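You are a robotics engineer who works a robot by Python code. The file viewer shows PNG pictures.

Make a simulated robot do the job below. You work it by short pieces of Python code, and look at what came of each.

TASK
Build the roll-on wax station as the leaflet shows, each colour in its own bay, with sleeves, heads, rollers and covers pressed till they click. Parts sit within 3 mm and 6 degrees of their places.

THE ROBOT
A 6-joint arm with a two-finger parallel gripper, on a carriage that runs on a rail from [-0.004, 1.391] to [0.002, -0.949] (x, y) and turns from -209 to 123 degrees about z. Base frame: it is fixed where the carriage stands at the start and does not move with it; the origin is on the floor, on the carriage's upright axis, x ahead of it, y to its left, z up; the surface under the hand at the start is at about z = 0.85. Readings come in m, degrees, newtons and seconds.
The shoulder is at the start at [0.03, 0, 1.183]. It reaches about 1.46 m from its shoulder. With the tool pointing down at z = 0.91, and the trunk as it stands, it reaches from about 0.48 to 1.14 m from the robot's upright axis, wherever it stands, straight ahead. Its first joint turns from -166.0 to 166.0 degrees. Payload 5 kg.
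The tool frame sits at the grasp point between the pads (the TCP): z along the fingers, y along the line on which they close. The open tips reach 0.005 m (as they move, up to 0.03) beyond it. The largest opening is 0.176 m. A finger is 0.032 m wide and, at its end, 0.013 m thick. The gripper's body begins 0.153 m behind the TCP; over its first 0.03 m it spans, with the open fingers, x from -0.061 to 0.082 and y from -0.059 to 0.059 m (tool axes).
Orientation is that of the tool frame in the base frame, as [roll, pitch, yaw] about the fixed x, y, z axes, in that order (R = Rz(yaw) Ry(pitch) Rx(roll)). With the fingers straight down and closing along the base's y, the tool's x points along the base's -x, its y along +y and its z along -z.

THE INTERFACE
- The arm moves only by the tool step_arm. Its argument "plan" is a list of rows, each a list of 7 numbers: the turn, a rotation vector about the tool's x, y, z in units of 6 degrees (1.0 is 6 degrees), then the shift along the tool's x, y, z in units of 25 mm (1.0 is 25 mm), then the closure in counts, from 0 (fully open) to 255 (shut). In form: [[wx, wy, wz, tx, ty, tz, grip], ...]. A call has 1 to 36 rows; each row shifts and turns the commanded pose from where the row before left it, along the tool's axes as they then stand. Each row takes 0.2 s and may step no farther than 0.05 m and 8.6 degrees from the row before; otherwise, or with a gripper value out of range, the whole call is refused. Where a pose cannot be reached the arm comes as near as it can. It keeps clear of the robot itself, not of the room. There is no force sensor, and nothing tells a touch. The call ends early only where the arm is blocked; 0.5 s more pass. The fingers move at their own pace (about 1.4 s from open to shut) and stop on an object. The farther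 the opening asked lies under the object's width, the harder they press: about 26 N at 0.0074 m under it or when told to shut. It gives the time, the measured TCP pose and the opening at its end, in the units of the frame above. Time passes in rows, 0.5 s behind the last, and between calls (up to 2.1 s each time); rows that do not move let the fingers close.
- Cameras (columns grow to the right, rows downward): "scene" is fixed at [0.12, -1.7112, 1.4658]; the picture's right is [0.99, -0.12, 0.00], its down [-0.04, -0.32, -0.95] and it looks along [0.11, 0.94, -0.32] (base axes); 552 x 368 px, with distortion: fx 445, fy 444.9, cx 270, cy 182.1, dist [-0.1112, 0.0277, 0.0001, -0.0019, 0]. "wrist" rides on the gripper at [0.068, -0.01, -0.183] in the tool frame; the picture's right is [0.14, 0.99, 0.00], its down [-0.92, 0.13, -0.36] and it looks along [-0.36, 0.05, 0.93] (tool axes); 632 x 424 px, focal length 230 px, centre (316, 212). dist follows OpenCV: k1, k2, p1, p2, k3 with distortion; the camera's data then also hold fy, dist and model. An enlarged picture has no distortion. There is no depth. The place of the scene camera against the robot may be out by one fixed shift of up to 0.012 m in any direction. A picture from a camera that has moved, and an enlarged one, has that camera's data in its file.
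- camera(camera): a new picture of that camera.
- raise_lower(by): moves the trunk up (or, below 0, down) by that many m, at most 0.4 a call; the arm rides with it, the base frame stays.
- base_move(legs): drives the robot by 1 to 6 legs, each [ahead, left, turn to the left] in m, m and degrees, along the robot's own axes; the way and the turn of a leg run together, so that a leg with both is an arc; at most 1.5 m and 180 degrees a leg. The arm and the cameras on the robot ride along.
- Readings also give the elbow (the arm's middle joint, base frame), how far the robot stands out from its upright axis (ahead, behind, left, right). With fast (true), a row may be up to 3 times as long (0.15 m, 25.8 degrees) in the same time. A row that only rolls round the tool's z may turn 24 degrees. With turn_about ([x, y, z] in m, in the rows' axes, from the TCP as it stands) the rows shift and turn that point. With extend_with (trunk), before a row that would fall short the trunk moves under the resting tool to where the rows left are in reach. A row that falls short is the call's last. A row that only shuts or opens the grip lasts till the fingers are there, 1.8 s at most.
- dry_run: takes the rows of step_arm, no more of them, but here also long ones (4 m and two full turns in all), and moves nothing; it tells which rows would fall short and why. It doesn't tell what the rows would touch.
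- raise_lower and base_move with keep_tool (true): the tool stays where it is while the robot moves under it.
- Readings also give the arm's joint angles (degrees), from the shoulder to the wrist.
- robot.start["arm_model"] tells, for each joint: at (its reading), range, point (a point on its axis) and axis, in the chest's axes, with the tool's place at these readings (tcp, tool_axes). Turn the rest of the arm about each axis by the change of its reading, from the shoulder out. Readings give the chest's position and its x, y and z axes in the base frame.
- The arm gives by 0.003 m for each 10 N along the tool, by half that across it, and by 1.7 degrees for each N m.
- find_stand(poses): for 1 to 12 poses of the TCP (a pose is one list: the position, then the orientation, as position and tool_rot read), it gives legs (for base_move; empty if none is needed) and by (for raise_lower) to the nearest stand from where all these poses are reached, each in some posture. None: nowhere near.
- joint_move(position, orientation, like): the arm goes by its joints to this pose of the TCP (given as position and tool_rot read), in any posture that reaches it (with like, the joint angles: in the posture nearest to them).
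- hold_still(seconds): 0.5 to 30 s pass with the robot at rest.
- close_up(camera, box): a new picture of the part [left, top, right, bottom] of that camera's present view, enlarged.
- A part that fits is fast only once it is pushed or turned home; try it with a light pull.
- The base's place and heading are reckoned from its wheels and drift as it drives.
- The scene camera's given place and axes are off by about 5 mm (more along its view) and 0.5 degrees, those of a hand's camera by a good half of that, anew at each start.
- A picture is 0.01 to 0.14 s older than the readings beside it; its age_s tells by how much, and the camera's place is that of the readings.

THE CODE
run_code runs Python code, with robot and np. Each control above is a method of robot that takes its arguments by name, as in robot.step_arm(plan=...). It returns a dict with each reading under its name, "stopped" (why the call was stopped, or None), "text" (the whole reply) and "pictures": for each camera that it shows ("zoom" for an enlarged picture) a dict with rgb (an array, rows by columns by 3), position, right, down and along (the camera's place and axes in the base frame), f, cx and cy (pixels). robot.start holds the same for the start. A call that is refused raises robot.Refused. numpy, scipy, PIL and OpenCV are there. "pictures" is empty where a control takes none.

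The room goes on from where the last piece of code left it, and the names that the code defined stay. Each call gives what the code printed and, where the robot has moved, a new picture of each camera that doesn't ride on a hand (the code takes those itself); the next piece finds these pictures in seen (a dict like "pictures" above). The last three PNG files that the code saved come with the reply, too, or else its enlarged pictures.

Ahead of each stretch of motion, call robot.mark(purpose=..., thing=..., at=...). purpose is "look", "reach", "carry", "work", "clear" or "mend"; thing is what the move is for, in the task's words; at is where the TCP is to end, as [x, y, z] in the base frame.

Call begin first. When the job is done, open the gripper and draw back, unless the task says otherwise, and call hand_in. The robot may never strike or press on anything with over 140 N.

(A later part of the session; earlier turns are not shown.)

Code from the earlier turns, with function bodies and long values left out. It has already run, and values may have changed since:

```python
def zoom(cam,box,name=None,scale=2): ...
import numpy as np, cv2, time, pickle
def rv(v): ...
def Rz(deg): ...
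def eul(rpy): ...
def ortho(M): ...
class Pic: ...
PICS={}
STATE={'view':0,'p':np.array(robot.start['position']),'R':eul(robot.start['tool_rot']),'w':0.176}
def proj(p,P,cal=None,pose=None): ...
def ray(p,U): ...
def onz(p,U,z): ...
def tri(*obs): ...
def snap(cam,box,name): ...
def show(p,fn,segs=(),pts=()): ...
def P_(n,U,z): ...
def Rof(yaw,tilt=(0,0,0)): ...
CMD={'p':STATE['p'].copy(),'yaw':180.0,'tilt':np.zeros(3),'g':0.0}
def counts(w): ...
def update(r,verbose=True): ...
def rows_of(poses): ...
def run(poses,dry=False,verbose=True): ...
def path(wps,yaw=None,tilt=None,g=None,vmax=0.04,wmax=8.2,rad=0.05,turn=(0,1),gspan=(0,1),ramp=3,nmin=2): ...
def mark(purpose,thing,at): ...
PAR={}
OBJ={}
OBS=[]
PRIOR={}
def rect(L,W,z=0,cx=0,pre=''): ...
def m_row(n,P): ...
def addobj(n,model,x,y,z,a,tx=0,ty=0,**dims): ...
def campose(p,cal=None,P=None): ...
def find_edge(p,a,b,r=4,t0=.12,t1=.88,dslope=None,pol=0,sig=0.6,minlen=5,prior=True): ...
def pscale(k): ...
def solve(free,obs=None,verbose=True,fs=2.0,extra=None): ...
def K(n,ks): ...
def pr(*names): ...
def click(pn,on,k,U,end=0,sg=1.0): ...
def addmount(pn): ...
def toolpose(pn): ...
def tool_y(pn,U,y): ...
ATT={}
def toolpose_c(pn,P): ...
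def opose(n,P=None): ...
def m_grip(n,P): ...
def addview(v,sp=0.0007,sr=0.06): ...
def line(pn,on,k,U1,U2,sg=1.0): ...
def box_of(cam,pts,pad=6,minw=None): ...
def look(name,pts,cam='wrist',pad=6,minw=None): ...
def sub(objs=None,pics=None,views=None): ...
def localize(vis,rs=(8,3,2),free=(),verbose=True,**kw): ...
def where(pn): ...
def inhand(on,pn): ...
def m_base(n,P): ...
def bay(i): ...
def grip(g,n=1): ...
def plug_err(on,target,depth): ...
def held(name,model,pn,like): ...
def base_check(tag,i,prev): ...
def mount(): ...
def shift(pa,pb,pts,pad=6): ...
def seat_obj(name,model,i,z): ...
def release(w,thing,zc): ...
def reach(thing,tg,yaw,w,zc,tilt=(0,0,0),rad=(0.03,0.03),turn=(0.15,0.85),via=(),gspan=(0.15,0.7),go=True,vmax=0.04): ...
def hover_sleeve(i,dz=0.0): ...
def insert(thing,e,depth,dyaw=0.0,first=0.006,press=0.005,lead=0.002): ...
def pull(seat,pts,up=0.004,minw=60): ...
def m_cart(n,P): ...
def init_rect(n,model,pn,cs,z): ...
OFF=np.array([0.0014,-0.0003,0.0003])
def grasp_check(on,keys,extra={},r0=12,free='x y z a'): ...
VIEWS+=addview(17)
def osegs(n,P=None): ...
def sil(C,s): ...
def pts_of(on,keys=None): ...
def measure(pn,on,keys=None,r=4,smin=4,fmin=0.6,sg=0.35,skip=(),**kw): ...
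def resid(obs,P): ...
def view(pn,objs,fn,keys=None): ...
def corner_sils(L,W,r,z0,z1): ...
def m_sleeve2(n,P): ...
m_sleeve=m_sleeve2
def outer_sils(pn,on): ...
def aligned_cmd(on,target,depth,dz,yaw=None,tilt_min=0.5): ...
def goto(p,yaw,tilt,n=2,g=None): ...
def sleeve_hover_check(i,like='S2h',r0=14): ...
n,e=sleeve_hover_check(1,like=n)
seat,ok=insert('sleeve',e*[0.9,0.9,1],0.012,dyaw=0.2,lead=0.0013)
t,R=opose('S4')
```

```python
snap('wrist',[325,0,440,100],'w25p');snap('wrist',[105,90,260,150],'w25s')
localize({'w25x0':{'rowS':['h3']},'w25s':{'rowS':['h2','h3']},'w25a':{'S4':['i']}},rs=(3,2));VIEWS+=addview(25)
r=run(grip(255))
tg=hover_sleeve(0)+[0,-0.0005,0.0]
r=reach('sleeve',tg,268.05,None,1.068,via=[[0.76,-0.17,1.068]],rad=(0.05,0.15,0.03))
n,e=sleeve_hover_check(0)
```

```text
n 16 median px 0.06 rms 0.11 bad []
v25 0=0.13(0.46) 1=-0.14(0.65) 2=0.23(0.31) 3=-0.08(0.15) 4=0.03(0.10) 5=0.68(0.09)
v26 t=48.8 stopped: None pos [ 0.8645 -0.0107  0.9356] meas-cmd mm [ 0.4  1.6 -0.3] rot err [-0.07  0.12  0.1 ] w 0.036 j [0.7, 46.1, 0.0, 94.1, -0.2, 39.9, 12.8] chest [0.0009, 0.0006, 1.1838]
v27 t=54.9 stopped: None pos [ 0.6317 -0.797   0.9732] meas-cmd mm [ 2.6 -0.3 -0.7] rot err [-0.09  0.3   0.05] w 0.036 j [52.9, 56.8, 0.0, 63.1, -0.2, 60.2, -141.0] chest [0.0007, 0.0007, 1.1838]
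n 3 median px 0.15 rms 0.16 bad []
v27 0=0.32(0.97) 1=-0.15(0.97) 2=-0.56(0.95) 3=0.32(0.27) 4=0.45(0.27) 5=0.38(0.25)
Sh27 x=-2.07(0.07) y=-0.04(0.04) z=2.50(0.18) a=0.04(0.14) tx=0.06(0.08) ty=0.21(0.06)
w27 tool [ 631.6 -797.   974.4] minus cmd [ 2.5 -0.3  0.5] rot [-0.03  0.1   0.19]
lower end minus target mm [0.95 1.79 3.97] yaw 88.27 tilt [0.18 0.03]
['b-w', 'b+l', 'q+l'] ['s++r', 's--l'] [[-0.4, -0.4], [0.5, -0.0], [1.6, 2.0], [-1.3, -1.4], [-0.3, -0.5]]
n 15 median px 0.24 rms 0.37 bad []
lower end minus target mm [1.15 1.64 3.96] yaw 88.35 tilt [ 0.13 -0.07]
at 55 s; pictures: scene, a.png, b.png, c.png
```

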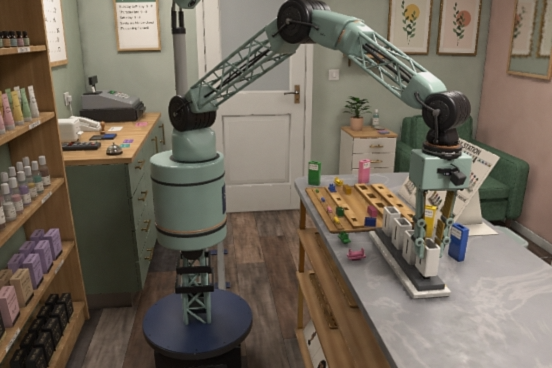

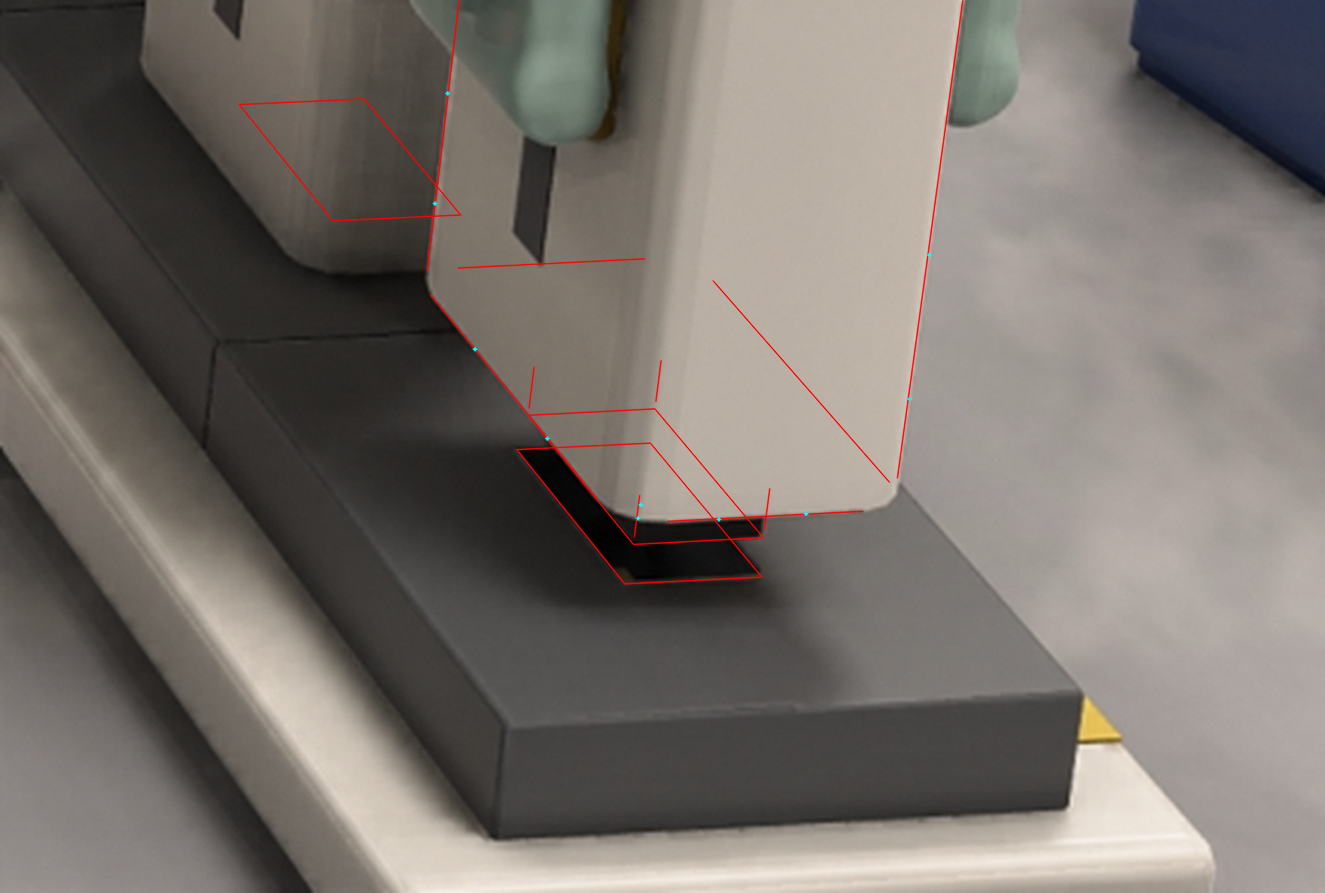

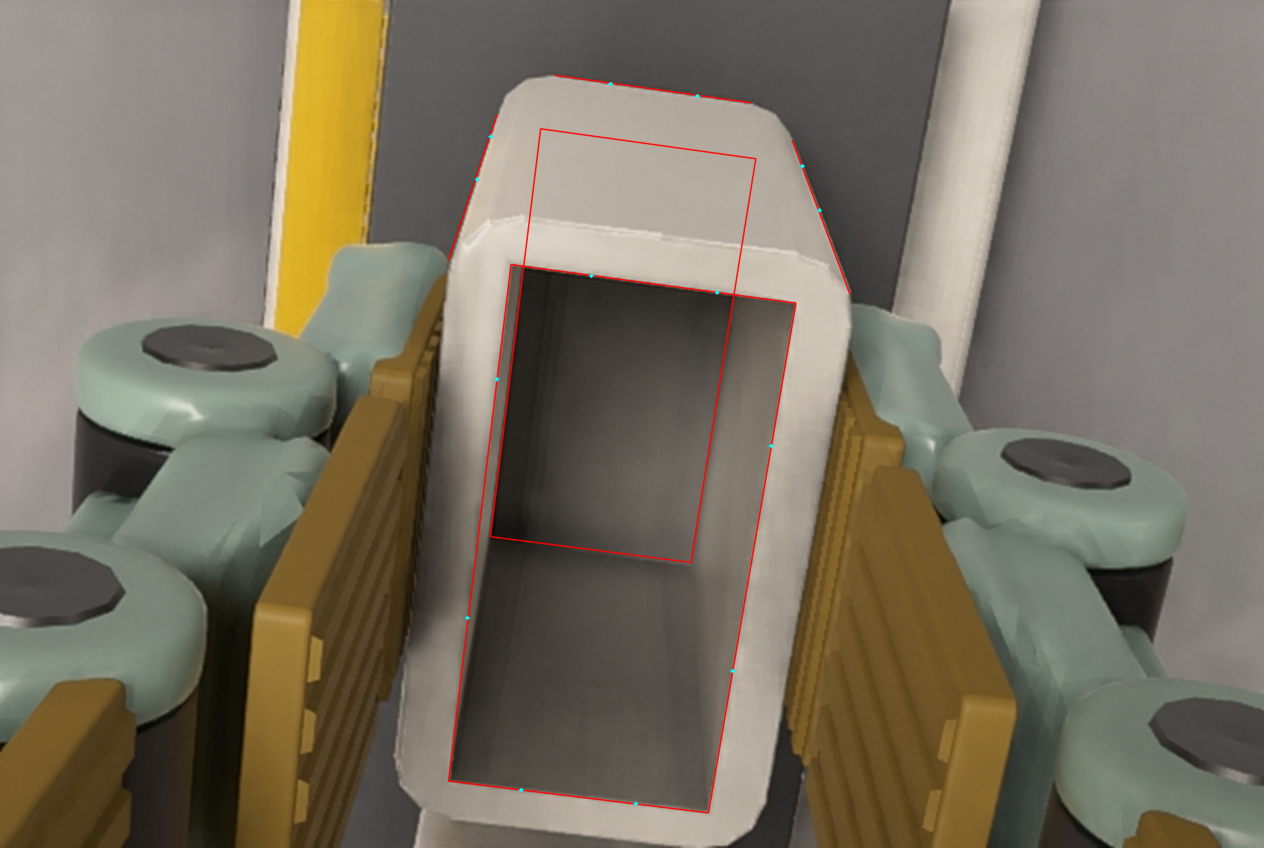

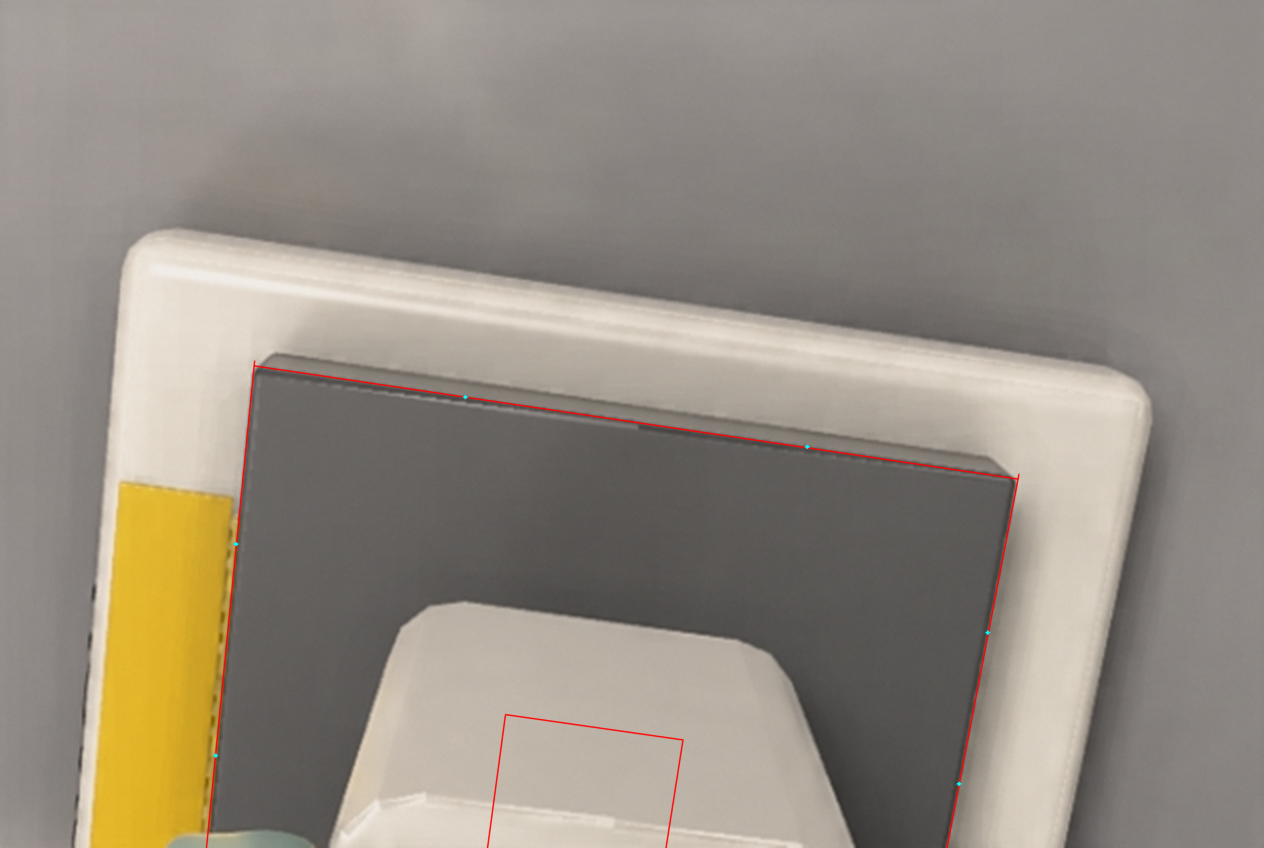

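```python
seat,ok=insert('sleeve',np.array([0.0011,0.0014,e[2]]),0.012,dyaw=-0.15,lead=0.0025)
seat_obj('SB0',m_sleeve,0,PAR['base.z']+0.076)
if ok: pull(seat,pts_of('SB0',['b-l','i-l']));view('sp%db'%(STATE['view']-1),['SB0'],'a.png',['i','b-l','b+w'])
```

```text
v28 t=55.9 stopped: None pos [ 0.6294 -0.7975  0.9626] meas-cmd mm [ 1.4  0.6 -1.3] rot err [0.01 0.3  0.2 ] w 0.036 j [53.0, 57.3, 0.0, 63.2, -0.2, 59.6, -141.1] chest [0.001, 0.0005, 1.1838]
v29 t=56.9 stopped: None pos [ 0.6302 -0.7975  0.9575] meas-cmd mm [2.2 0.6 4.6] rot err [-0.09  0.3   0.2 ] w 0.036 j [53.0, 57.6, 0.0, 63.3, -0.3, 59.2, -141.0] chest [0.0006, 0.0011, 1.1839]
v30 t=57.7 stopped: None pos [ 0.6302 -0.7975  0.9575] meas-cmd mm [ 2.2  0.6 -4.4] rot err [-0.09  0.3   0.2 ] w 0.036 j [53.0, 57.5, 0.0, 63.5, -0.3, 59.0, -141.0] chest [0.0012, 0.0003, 1.1836]
under pull: shift mm (right, up) (array([0.01, 0.01]), 1.0) reading dz 0.0
at 58 s; pictures: scene, a.png
```

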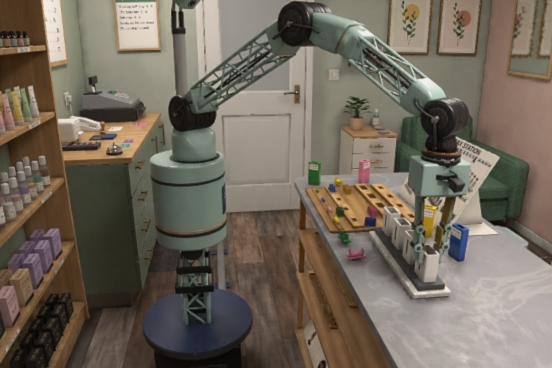

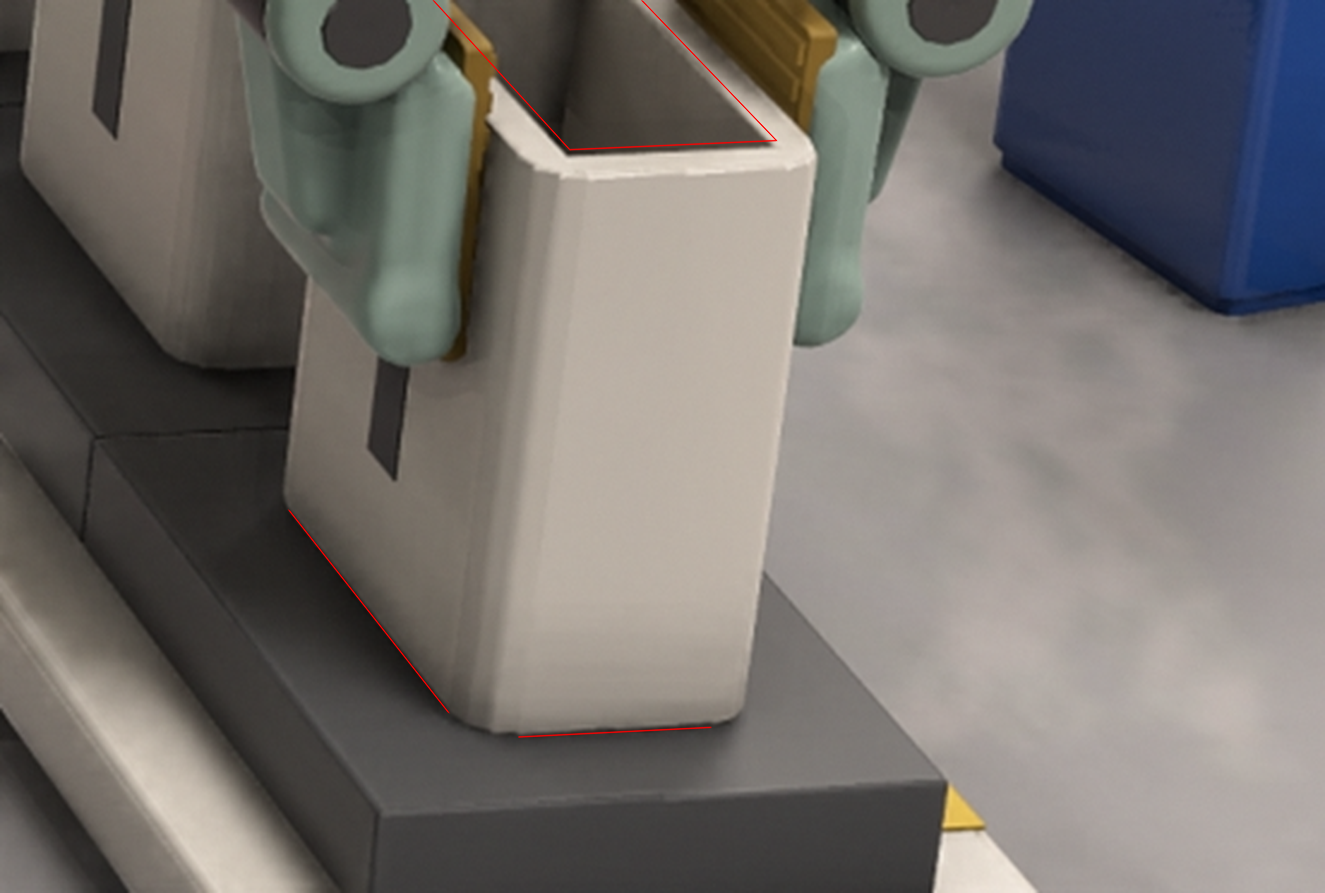

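```python
OBS[:]=[o for o in OBS if not(PICS[o['p']].view in(27,) or o['o'] in('Sh27',))]
PAR.update({'C.r':0.002,'C.Hb':0.097,'C.Ls':0.05,'C.Ws':0.024})
def m_cart(n,P):
    d=rect(P['C.L'],P['C.W'],0,0,'i');d.update(rect(P['C.Lo']-0.0006,P['C.Wo']-0.0006,-0.0003,0,'o'))
    for k,(A,B) in rect(P['C.Lo'],P['C.Wo'],-P['C.Hb'],0,'b').items():
        u=(B-A)/np.linalg.norm(B-A);d[k]=(A+u*0.002,B-u*0.002)
    d.update(corner_sils(P['C.Ls'],P['C.Ws'],P['C.r'],-0.002,-P['C.Hb']+0.001));return d
CARTS=['Cg','Cb','Cp','Cy']
for c in CARTS:OBJ[c]=m_cart
snap('scene',[297,152,347,190],'sCg');snap('scene',[430,217,490,265],'sCb');snap('scene',[345,152,395,190],'sCp')
cv={'Cg':['w0c','w17g','sCg'],'Cp':['w0d','w17p','w25p','sCp'],'Cy':['w1f','w10y','s1b'],'Cb':['w0e','sCb']}
PAR['Cp.a']=29;PAR['Cp.z']=PAR['Cb.z']=PAR['Cy.z']=PAR['Cg.z']=0.9505
for rr in(6,3,2):
    for c,ps in cv.items():
        for pn in ps:
            measure(pn,c,['i'],r=rr if pn[0]=='w' else min(rr,3),smin=3)
            if rr<6: measure(pn,c,outer_sils(pn,c),r=rr,smin=3,t0=0.05,t1=0.5 if c=='Cp' else 0.95)
        solve(K(c,'x y z a'),sub([c]),verbose=False,fs=rr)
solve([k for c in CARTS for k in K(c,'x y z a')]+K('C','L W Ls Ws'),sub(CARTS));pr('C',*CARTS)
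for c in CARTS:print(c,[(o['p'],o['k']) for o in sub([c])])
view('w17g',['Cg'],'a.png',['i','b']+outer_sils('w17g','Cg'));view('sCb',['Cb'],'b.png',['i','b']+outer_sils('sCb','Cb'));view('w10y',['Cy'],'c.png',['i','b']+outer_sils('w10y','Cy'))
```

```text
n 67 median px 0.22 rms 0.46 bad [('w0d', 'Cp', 'i-w', [1.5, 0.9]), ('w25p', 'Cp', 'i-w', [1.6, 1.7])]
C L=26.57(0.04) W=12.55(0.04) Lo=50.00 Wo=24.00 H=100.00 r=2.00 Hb=97.00 Ls=49.63(0.08) Ws=23.45(0.11)
Cg x=526.56(0.05) y=49.55(0.06) z=950.62(0.05) a=145.15(0.22) tx=0.00 ty=0.00
Cb x=797.55(0.06) y=-657.77(0.09) z=951.12(0.06) a=100.59(0.26) tx=0.00 ty=0.00
Cp x=744.93(0.03) y=43.53(0.04) z=950.93(0.04) a=30.44(0.17) tx=0.00 ty=0.00
Cy x=774.57(0.02) y=-497.09(0.03) z=951.12(0.07) a=141.93(0.17) tx=0.00 ty=0.00
Cg [('w0c', 'i+w'), ('w0c', 'i-l'), ('w0c', 'i-w'), ('w0c', 'i+l'), ('w0c', 's++l'), ('w0c', 's--r'), ('w17g', 'i+w'), ('w17g', 'i-l'), ('w17g', 'i-w'), ('w17g', 'i+l'), ('w17g', 's--r'), ('sCg', 'i+w'), ('sCg', 'i-l'), ('sCg', 'i-w'), ('sCg', 'i+l'), ('sCg', 's++l'), ('sCg', 's--r')]
Cb [('w0e', 'i+w'), ('w0e', 'i-l'), ('w0e', 'i-w'), ('w0e', 'i+l'), ('w0e', 's+-l'), ('w0e', 's-+r'), ('sCb', 'i+w'), ('sCb', 'i-l'), ('sCb', 'i-w'), ('sCb', 'i+l'), ('sCb', 's++l'), ('sCb', 's--r')]
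Cp [('w0d', 'i+w'), ('w0d', 'i-l'), ('w0d', 'i-w'), ('w0d', 'i+l'), ('w0d', 's-+l'), ('w0d', 's--r'), ('w17p', 'i+w'), ('w17p', 'i-l'), ('w17p', 'i-w'), ('w17p', 'i+l'), ('w17p', 's-+l'), ('w25p', 'i-l'), ('w25p', 'i-w'), ('w25p', 's+-r'), ('w25p', 's--l'), ('sCp', 'i+w'), ('sCp', 'i-l'), ('sCp', 'i-w'), ('sCp', 'i+l'), ('sCp', 's+-r'), ('sCp', 's-+l')]
Cy [('w1f', 'i+w'), ('w1f', 'i-l'), ('w1f', 'i-w'), ('w1f', 'i+l'), ('w1f', 's++r'), ('w1f', 's--l'), ('w10y', 'i+w'), ('w10y', 'i-l'), ('w10y', 'i-w'), ('w10y', 'i+l'), ('w10y', 's+-r'), ('w10y', 's--l'), ('s1b', 'i+w'), ('s1b', 'i-l'), ('s1b', 'i-w'), ('s1b', 'i+l'), ('s1b', 's--r')]
at 58 s; pictures: a.png, b.png, c.png
```

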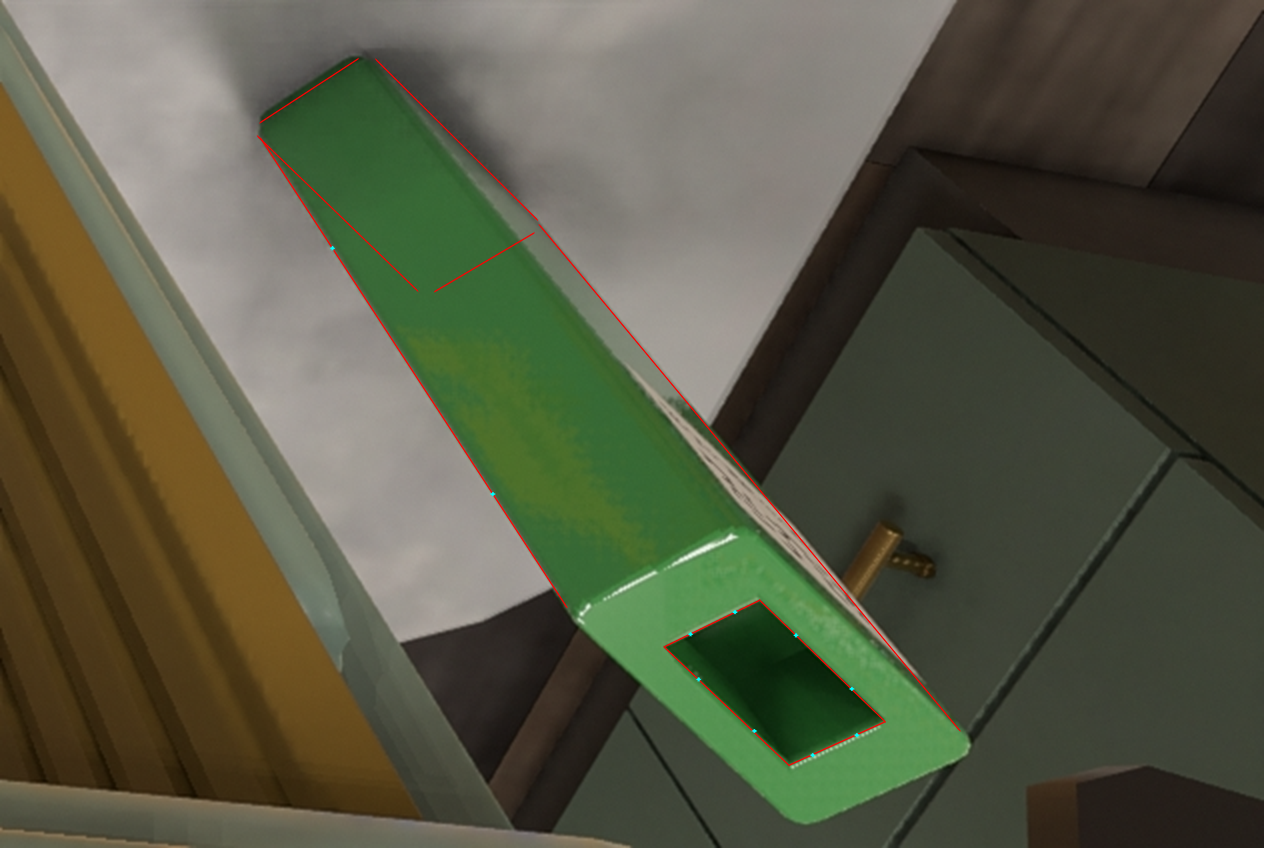

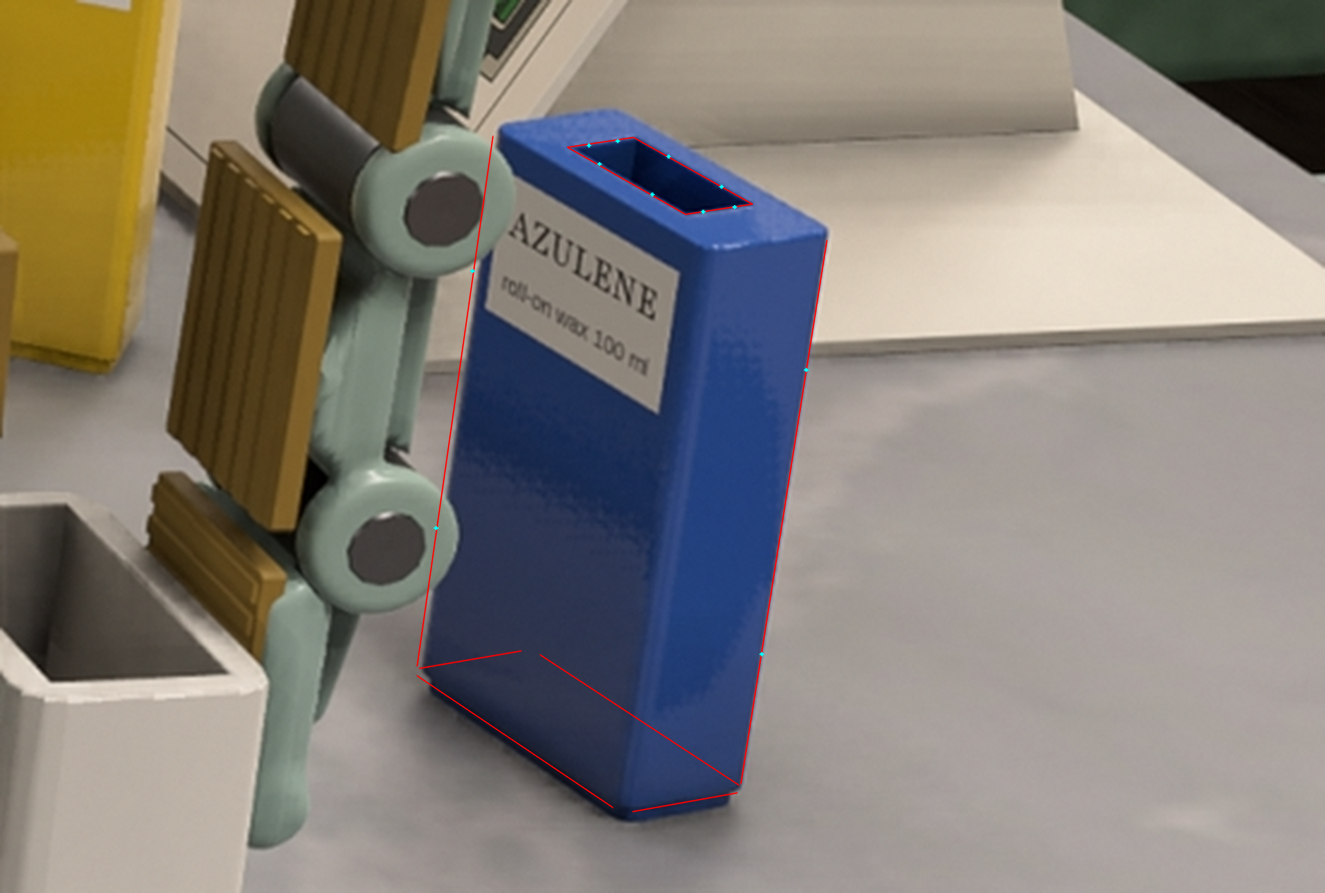

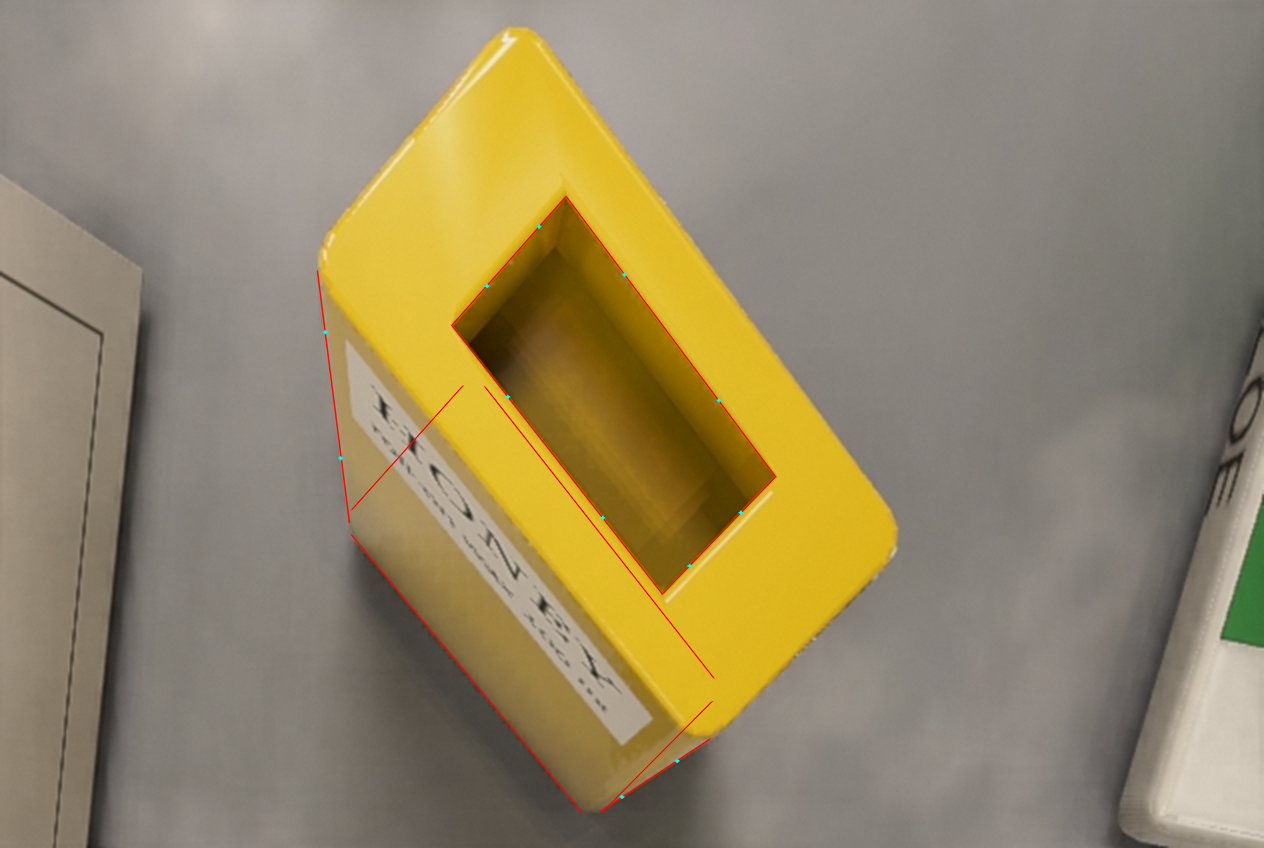

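```python
OBS[:]=[o for o in OBS if not(o['p']=='sCb' and o['k']=='s++l')]
OFF=np.array([0.001,-0.0001,0.0002])
release(0.056,'sleeve',1.02)
t,R=opose('Cg');r=reach('green cartridge',t+[0,0,0.002]-OFF,180+PAR['Cg.a'],0.045,1.035,rad=(0.03,0.035))
grasp_check('Cg',['i'],[],free='',r0=12)
```

```text
v31 t=58.5 stopped: None pos [ 0.6313 -0.7971  0.9623] meas-cmd mm [3.3 1.  0.4] rot err [-0.09  0.3   0.2 ] w 0.056 j [53.0, 57.3, 0.0, 63.3, -0.3, 59.4, -141.0] chest [0.0009, 0.0006, 1.1838]
v32 t=64.4 stopped: None pos [0.5238 0.0488 0.9509] meas-cmd mm [-1.8 -0.9 -1.5] rot err [-0.08  0.06  0.35] w 0.0452 j [-5.7, 28.4, 0.0, 138.7, -0.4, 13.0, -139.3] chest [0.0008, 0.0006, 1.1838]
n 21 median px 0.24 rms 0.42 bad []
['i+w', 'i-l', 'i-w', 'i+l']
Cg x=526.56(0.05) y=49.55(0.06) z=950.62(0.05) a=145.15(0.22) tx=0.00 ty=0.00
w32 tool [525.3  48.5 952.1] minus cmd [-0.3 -1.1 -0.3] rot [-0.05 -0.05  0.25]
Cg in hand frame mm [ 0.5  1.6 -1.5] yaw 179.75 tilt [0.01 0.07]
at 64 s; pictures: scene, a.png, b.png
```

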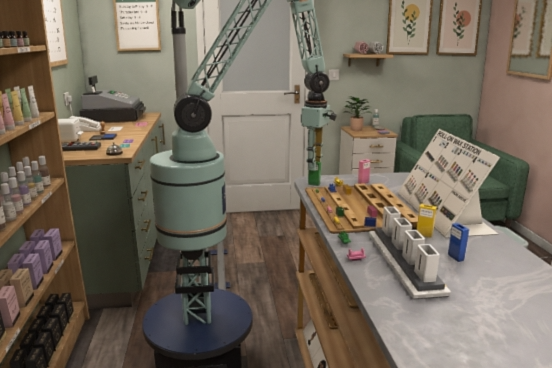

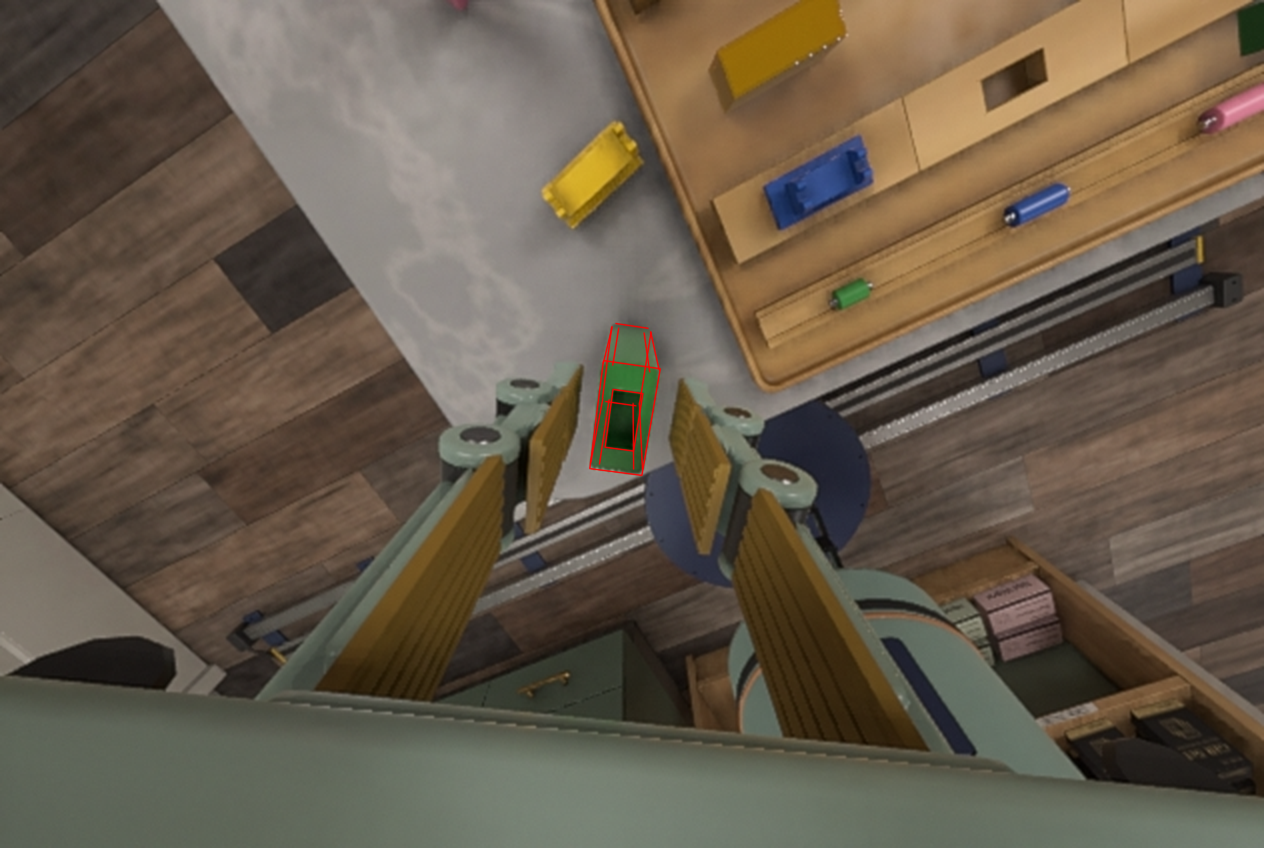

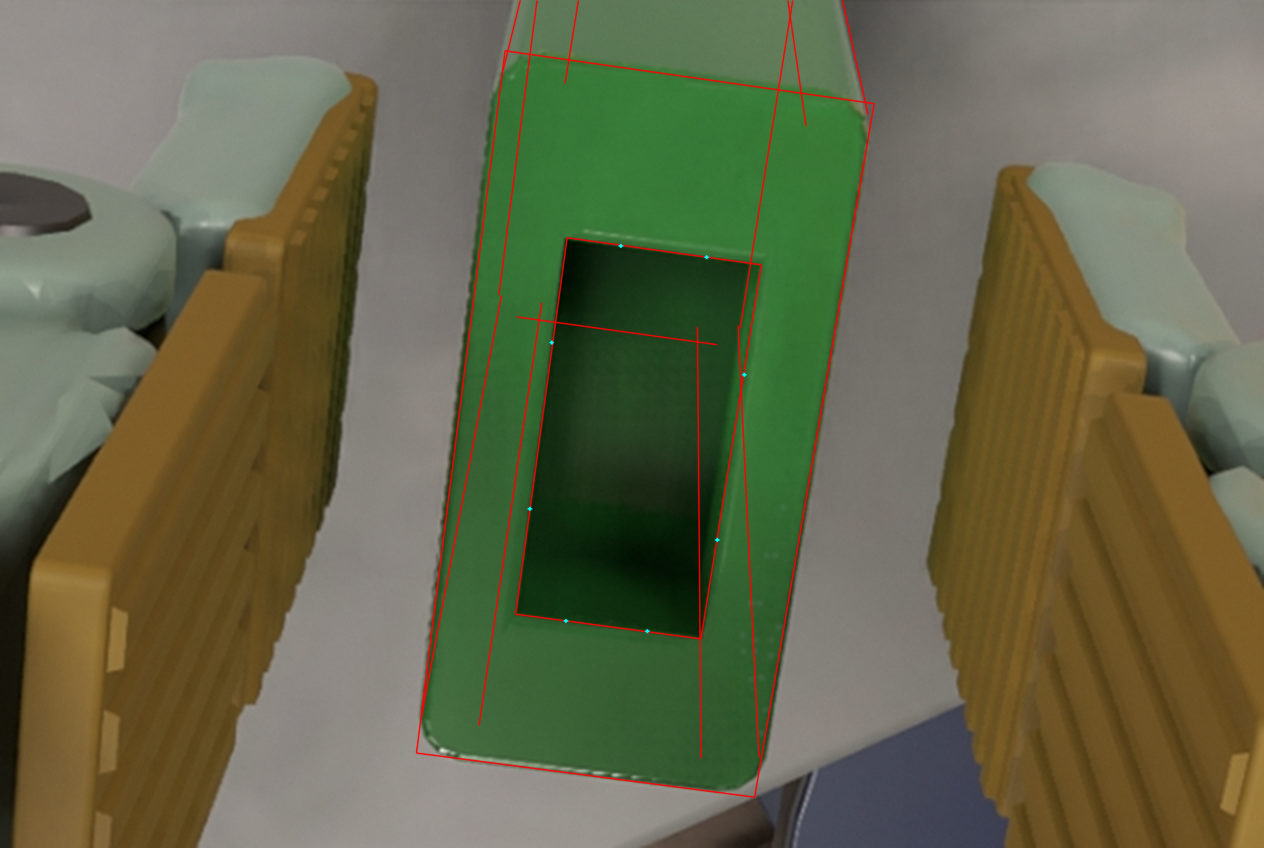

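```python
for n,box in [('w32y',[245,52,350,122]),('w32b',[360,58,465,128]),('w32r',[400,85,545,170]),('w32c',[340,0,445,70]),('w32h',[460,5,565,75])]: snap('wrist',box,n)
look('w32d',pts_of('Cg',['i','b-l','o']))
measure('w32d','Cg',['i'],r=2);print(measure('w32d','Cg',['b-l'],r=4),measure('w32d','Cg',outer_sils('w32d','Cg'),r=3,t0=.3,t1=.95),measure('w32h','rowH',['h2'],r=5))
VIEWS+=addview(32);PRIOR['C.Hb']=(0.0975,0.001)
solve(addview(32)+K('Cg','x y z a')+K('C','Hb Ls Ws L W'),sub(CARTS)+sub(views=[32]));pr('C','Cg');inhand('Cg','w32');view('w32d',['Cg'],'c.png',['i','b-l']+outer_sils('w32d','Cg'))
def centre_close(on,pn,wmid,g=255,dz=0.0,gain=1.0,minshift=0.0007,dyaw=0.0):
    t,R=toolpose_c(pn,PAR);d=opose(on)[0]-t;d[2]=0;d=R[:,1]*(d@R[:,1])*gain+[0,0,dz]
    pl=goto(CMD['p']+d,CMD['yaw']+dyaw,CMD['tilt'],n=1,g=counts(wmid)) if np.linalg.norm(d)>minshift or dyaw else []
    q=pl[-1] if pl else (CMD['p'].copy(),CMD['yaw'],CMD['tilt'].copy(),0)
    if pl: pl.append(q)
    pl.append((q[0],q[1],q[2],float(g)));return run(pl)
r=centre_close('Cg','w32',0.032)
def hover_cart(i,dx=0.0,dz=0.0): return np.r_[opose('SB%d'%i)[0][:2],0]+[0,dx,0.9609+0.004+0.100+dz]-np.array([0.0016,-0.0007,0.0007])
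tg=hover_cart(3,0.0005,0.0015);r=reach('green cartridge',tg,268.05,None,1.085,rad=(0.06,0.02),turn=(0.15,0.8))
```

```text
['b-l'] ['s-+l', 's--r'] ['h2+w', 'h2-l', 'h2-w', 'h2+l']
n 92 median px 0.17 rms 0.43 bad [('w0c', 'Cg', 's++l', [-1.4, -1.6]), ('w0d', 'Cp', 'i-w', [1.5, 0.9]), ('w25p', 'Cp', 'i-w', [1.5, 1.6])]
C L=26.53(0.03) W=12.58(0.02) Lo=50.00 Wo=24.00 H=100.00 r=2.00 Hb=97.86(0.43) Ls=49.54(0.06) Ws=23.59(0.06)
Cg x=526.54(0.04) y=49.49(0.05) z=950.64(0.05) a=145.53(0.08) tx=0.00 ty=0.00
Cg in hand frame mm [ 0.5  1.6 -1.3] yaw -179.80 tilt [0.19 0.02]
v33 t=65.5 stopped: None pos [0.5256 0.0512 0.9522] meas-cmd mm [-0.9  0.2 -0.2] rot err [-0.08  0.06  0.35] w 0.024 j [-5.9, 28.4, 0.0, 138.5, -0.5, 13.1, -139.1] chest [0.0009, 0.0006, 1.1838]
v34 t=70.0 stopped: None pos [ 0.6376 -0.5295  1.0647] meas-cmd mm [ 0.   1.7 -1. ] rot err [-0.01 -0.2   0.25] w 0.024 j [41.1, 36.7, 0.0, 94.8, 0.2, 48.3, -129.6] chest [0.0007, 0.0008, 1.1838]
at 70 s; pictures: scene, c.png
```

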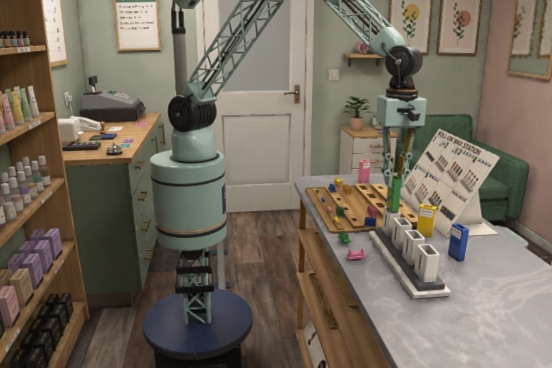

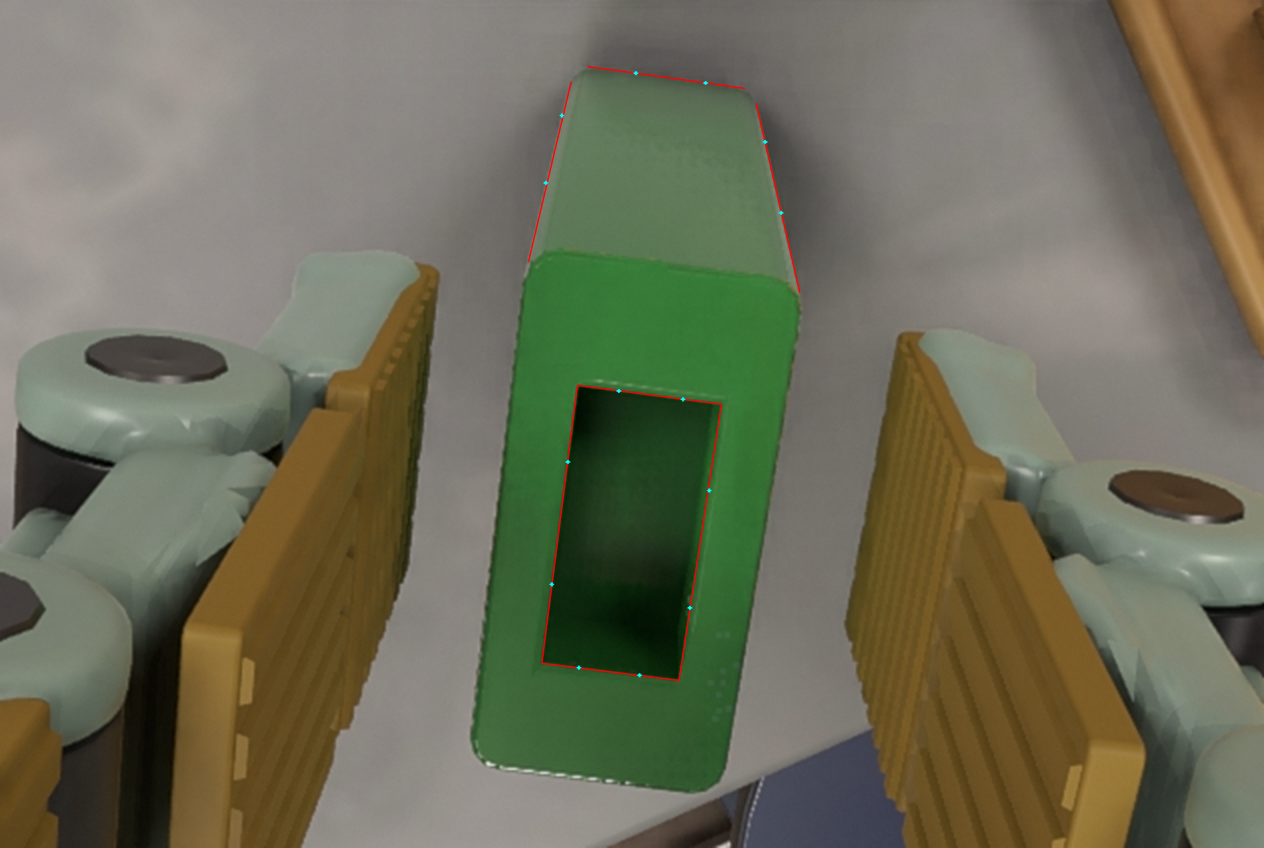

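```python
V=34;snap('wrist',None,'w34');addobj('Ch',m_cart,0.0005,0,-0.0013,0);ATT['Ch']='w34'
for k,v in dict(y=(0,0.001),a=(0,0.5),tx=(0,1.5),ty=(0,1.5)).items():PRIOR['Ch.'+k]=v
look('w34a',np.r_[pts_of('Ch',['i','b+l','o']),pts_of('SB3',['o-l'])]);look('w34b',pts_of('SB2',['o']));look('w34c',pts_of('SB3',['o-l']),minw=100);look('w34e',pts_of('SB1',['o']))
look('s34a',np.r_[pts_of('SB3',['o']),pts_of('SB2',['o']),[bay(3)+[0,0,0.13]]],'scene',minw=60,pad=2);look('s34b',np.r_[pts_of('SB1',['o']),pts_of('SB0',['o'])],'scene',minw=60)
view('w34',['SB3','SB2','SB1','Ch'],'a.png',['i','o','b+l']);view('w34c',['SB3','Ch'],'b.png',['i','b+l','o']);view('s34a',['SB3','SB2','Ch'],'c.png',['i','b'])
```

```text
at 70 s; pictures: a.png, b.png, c.png
```

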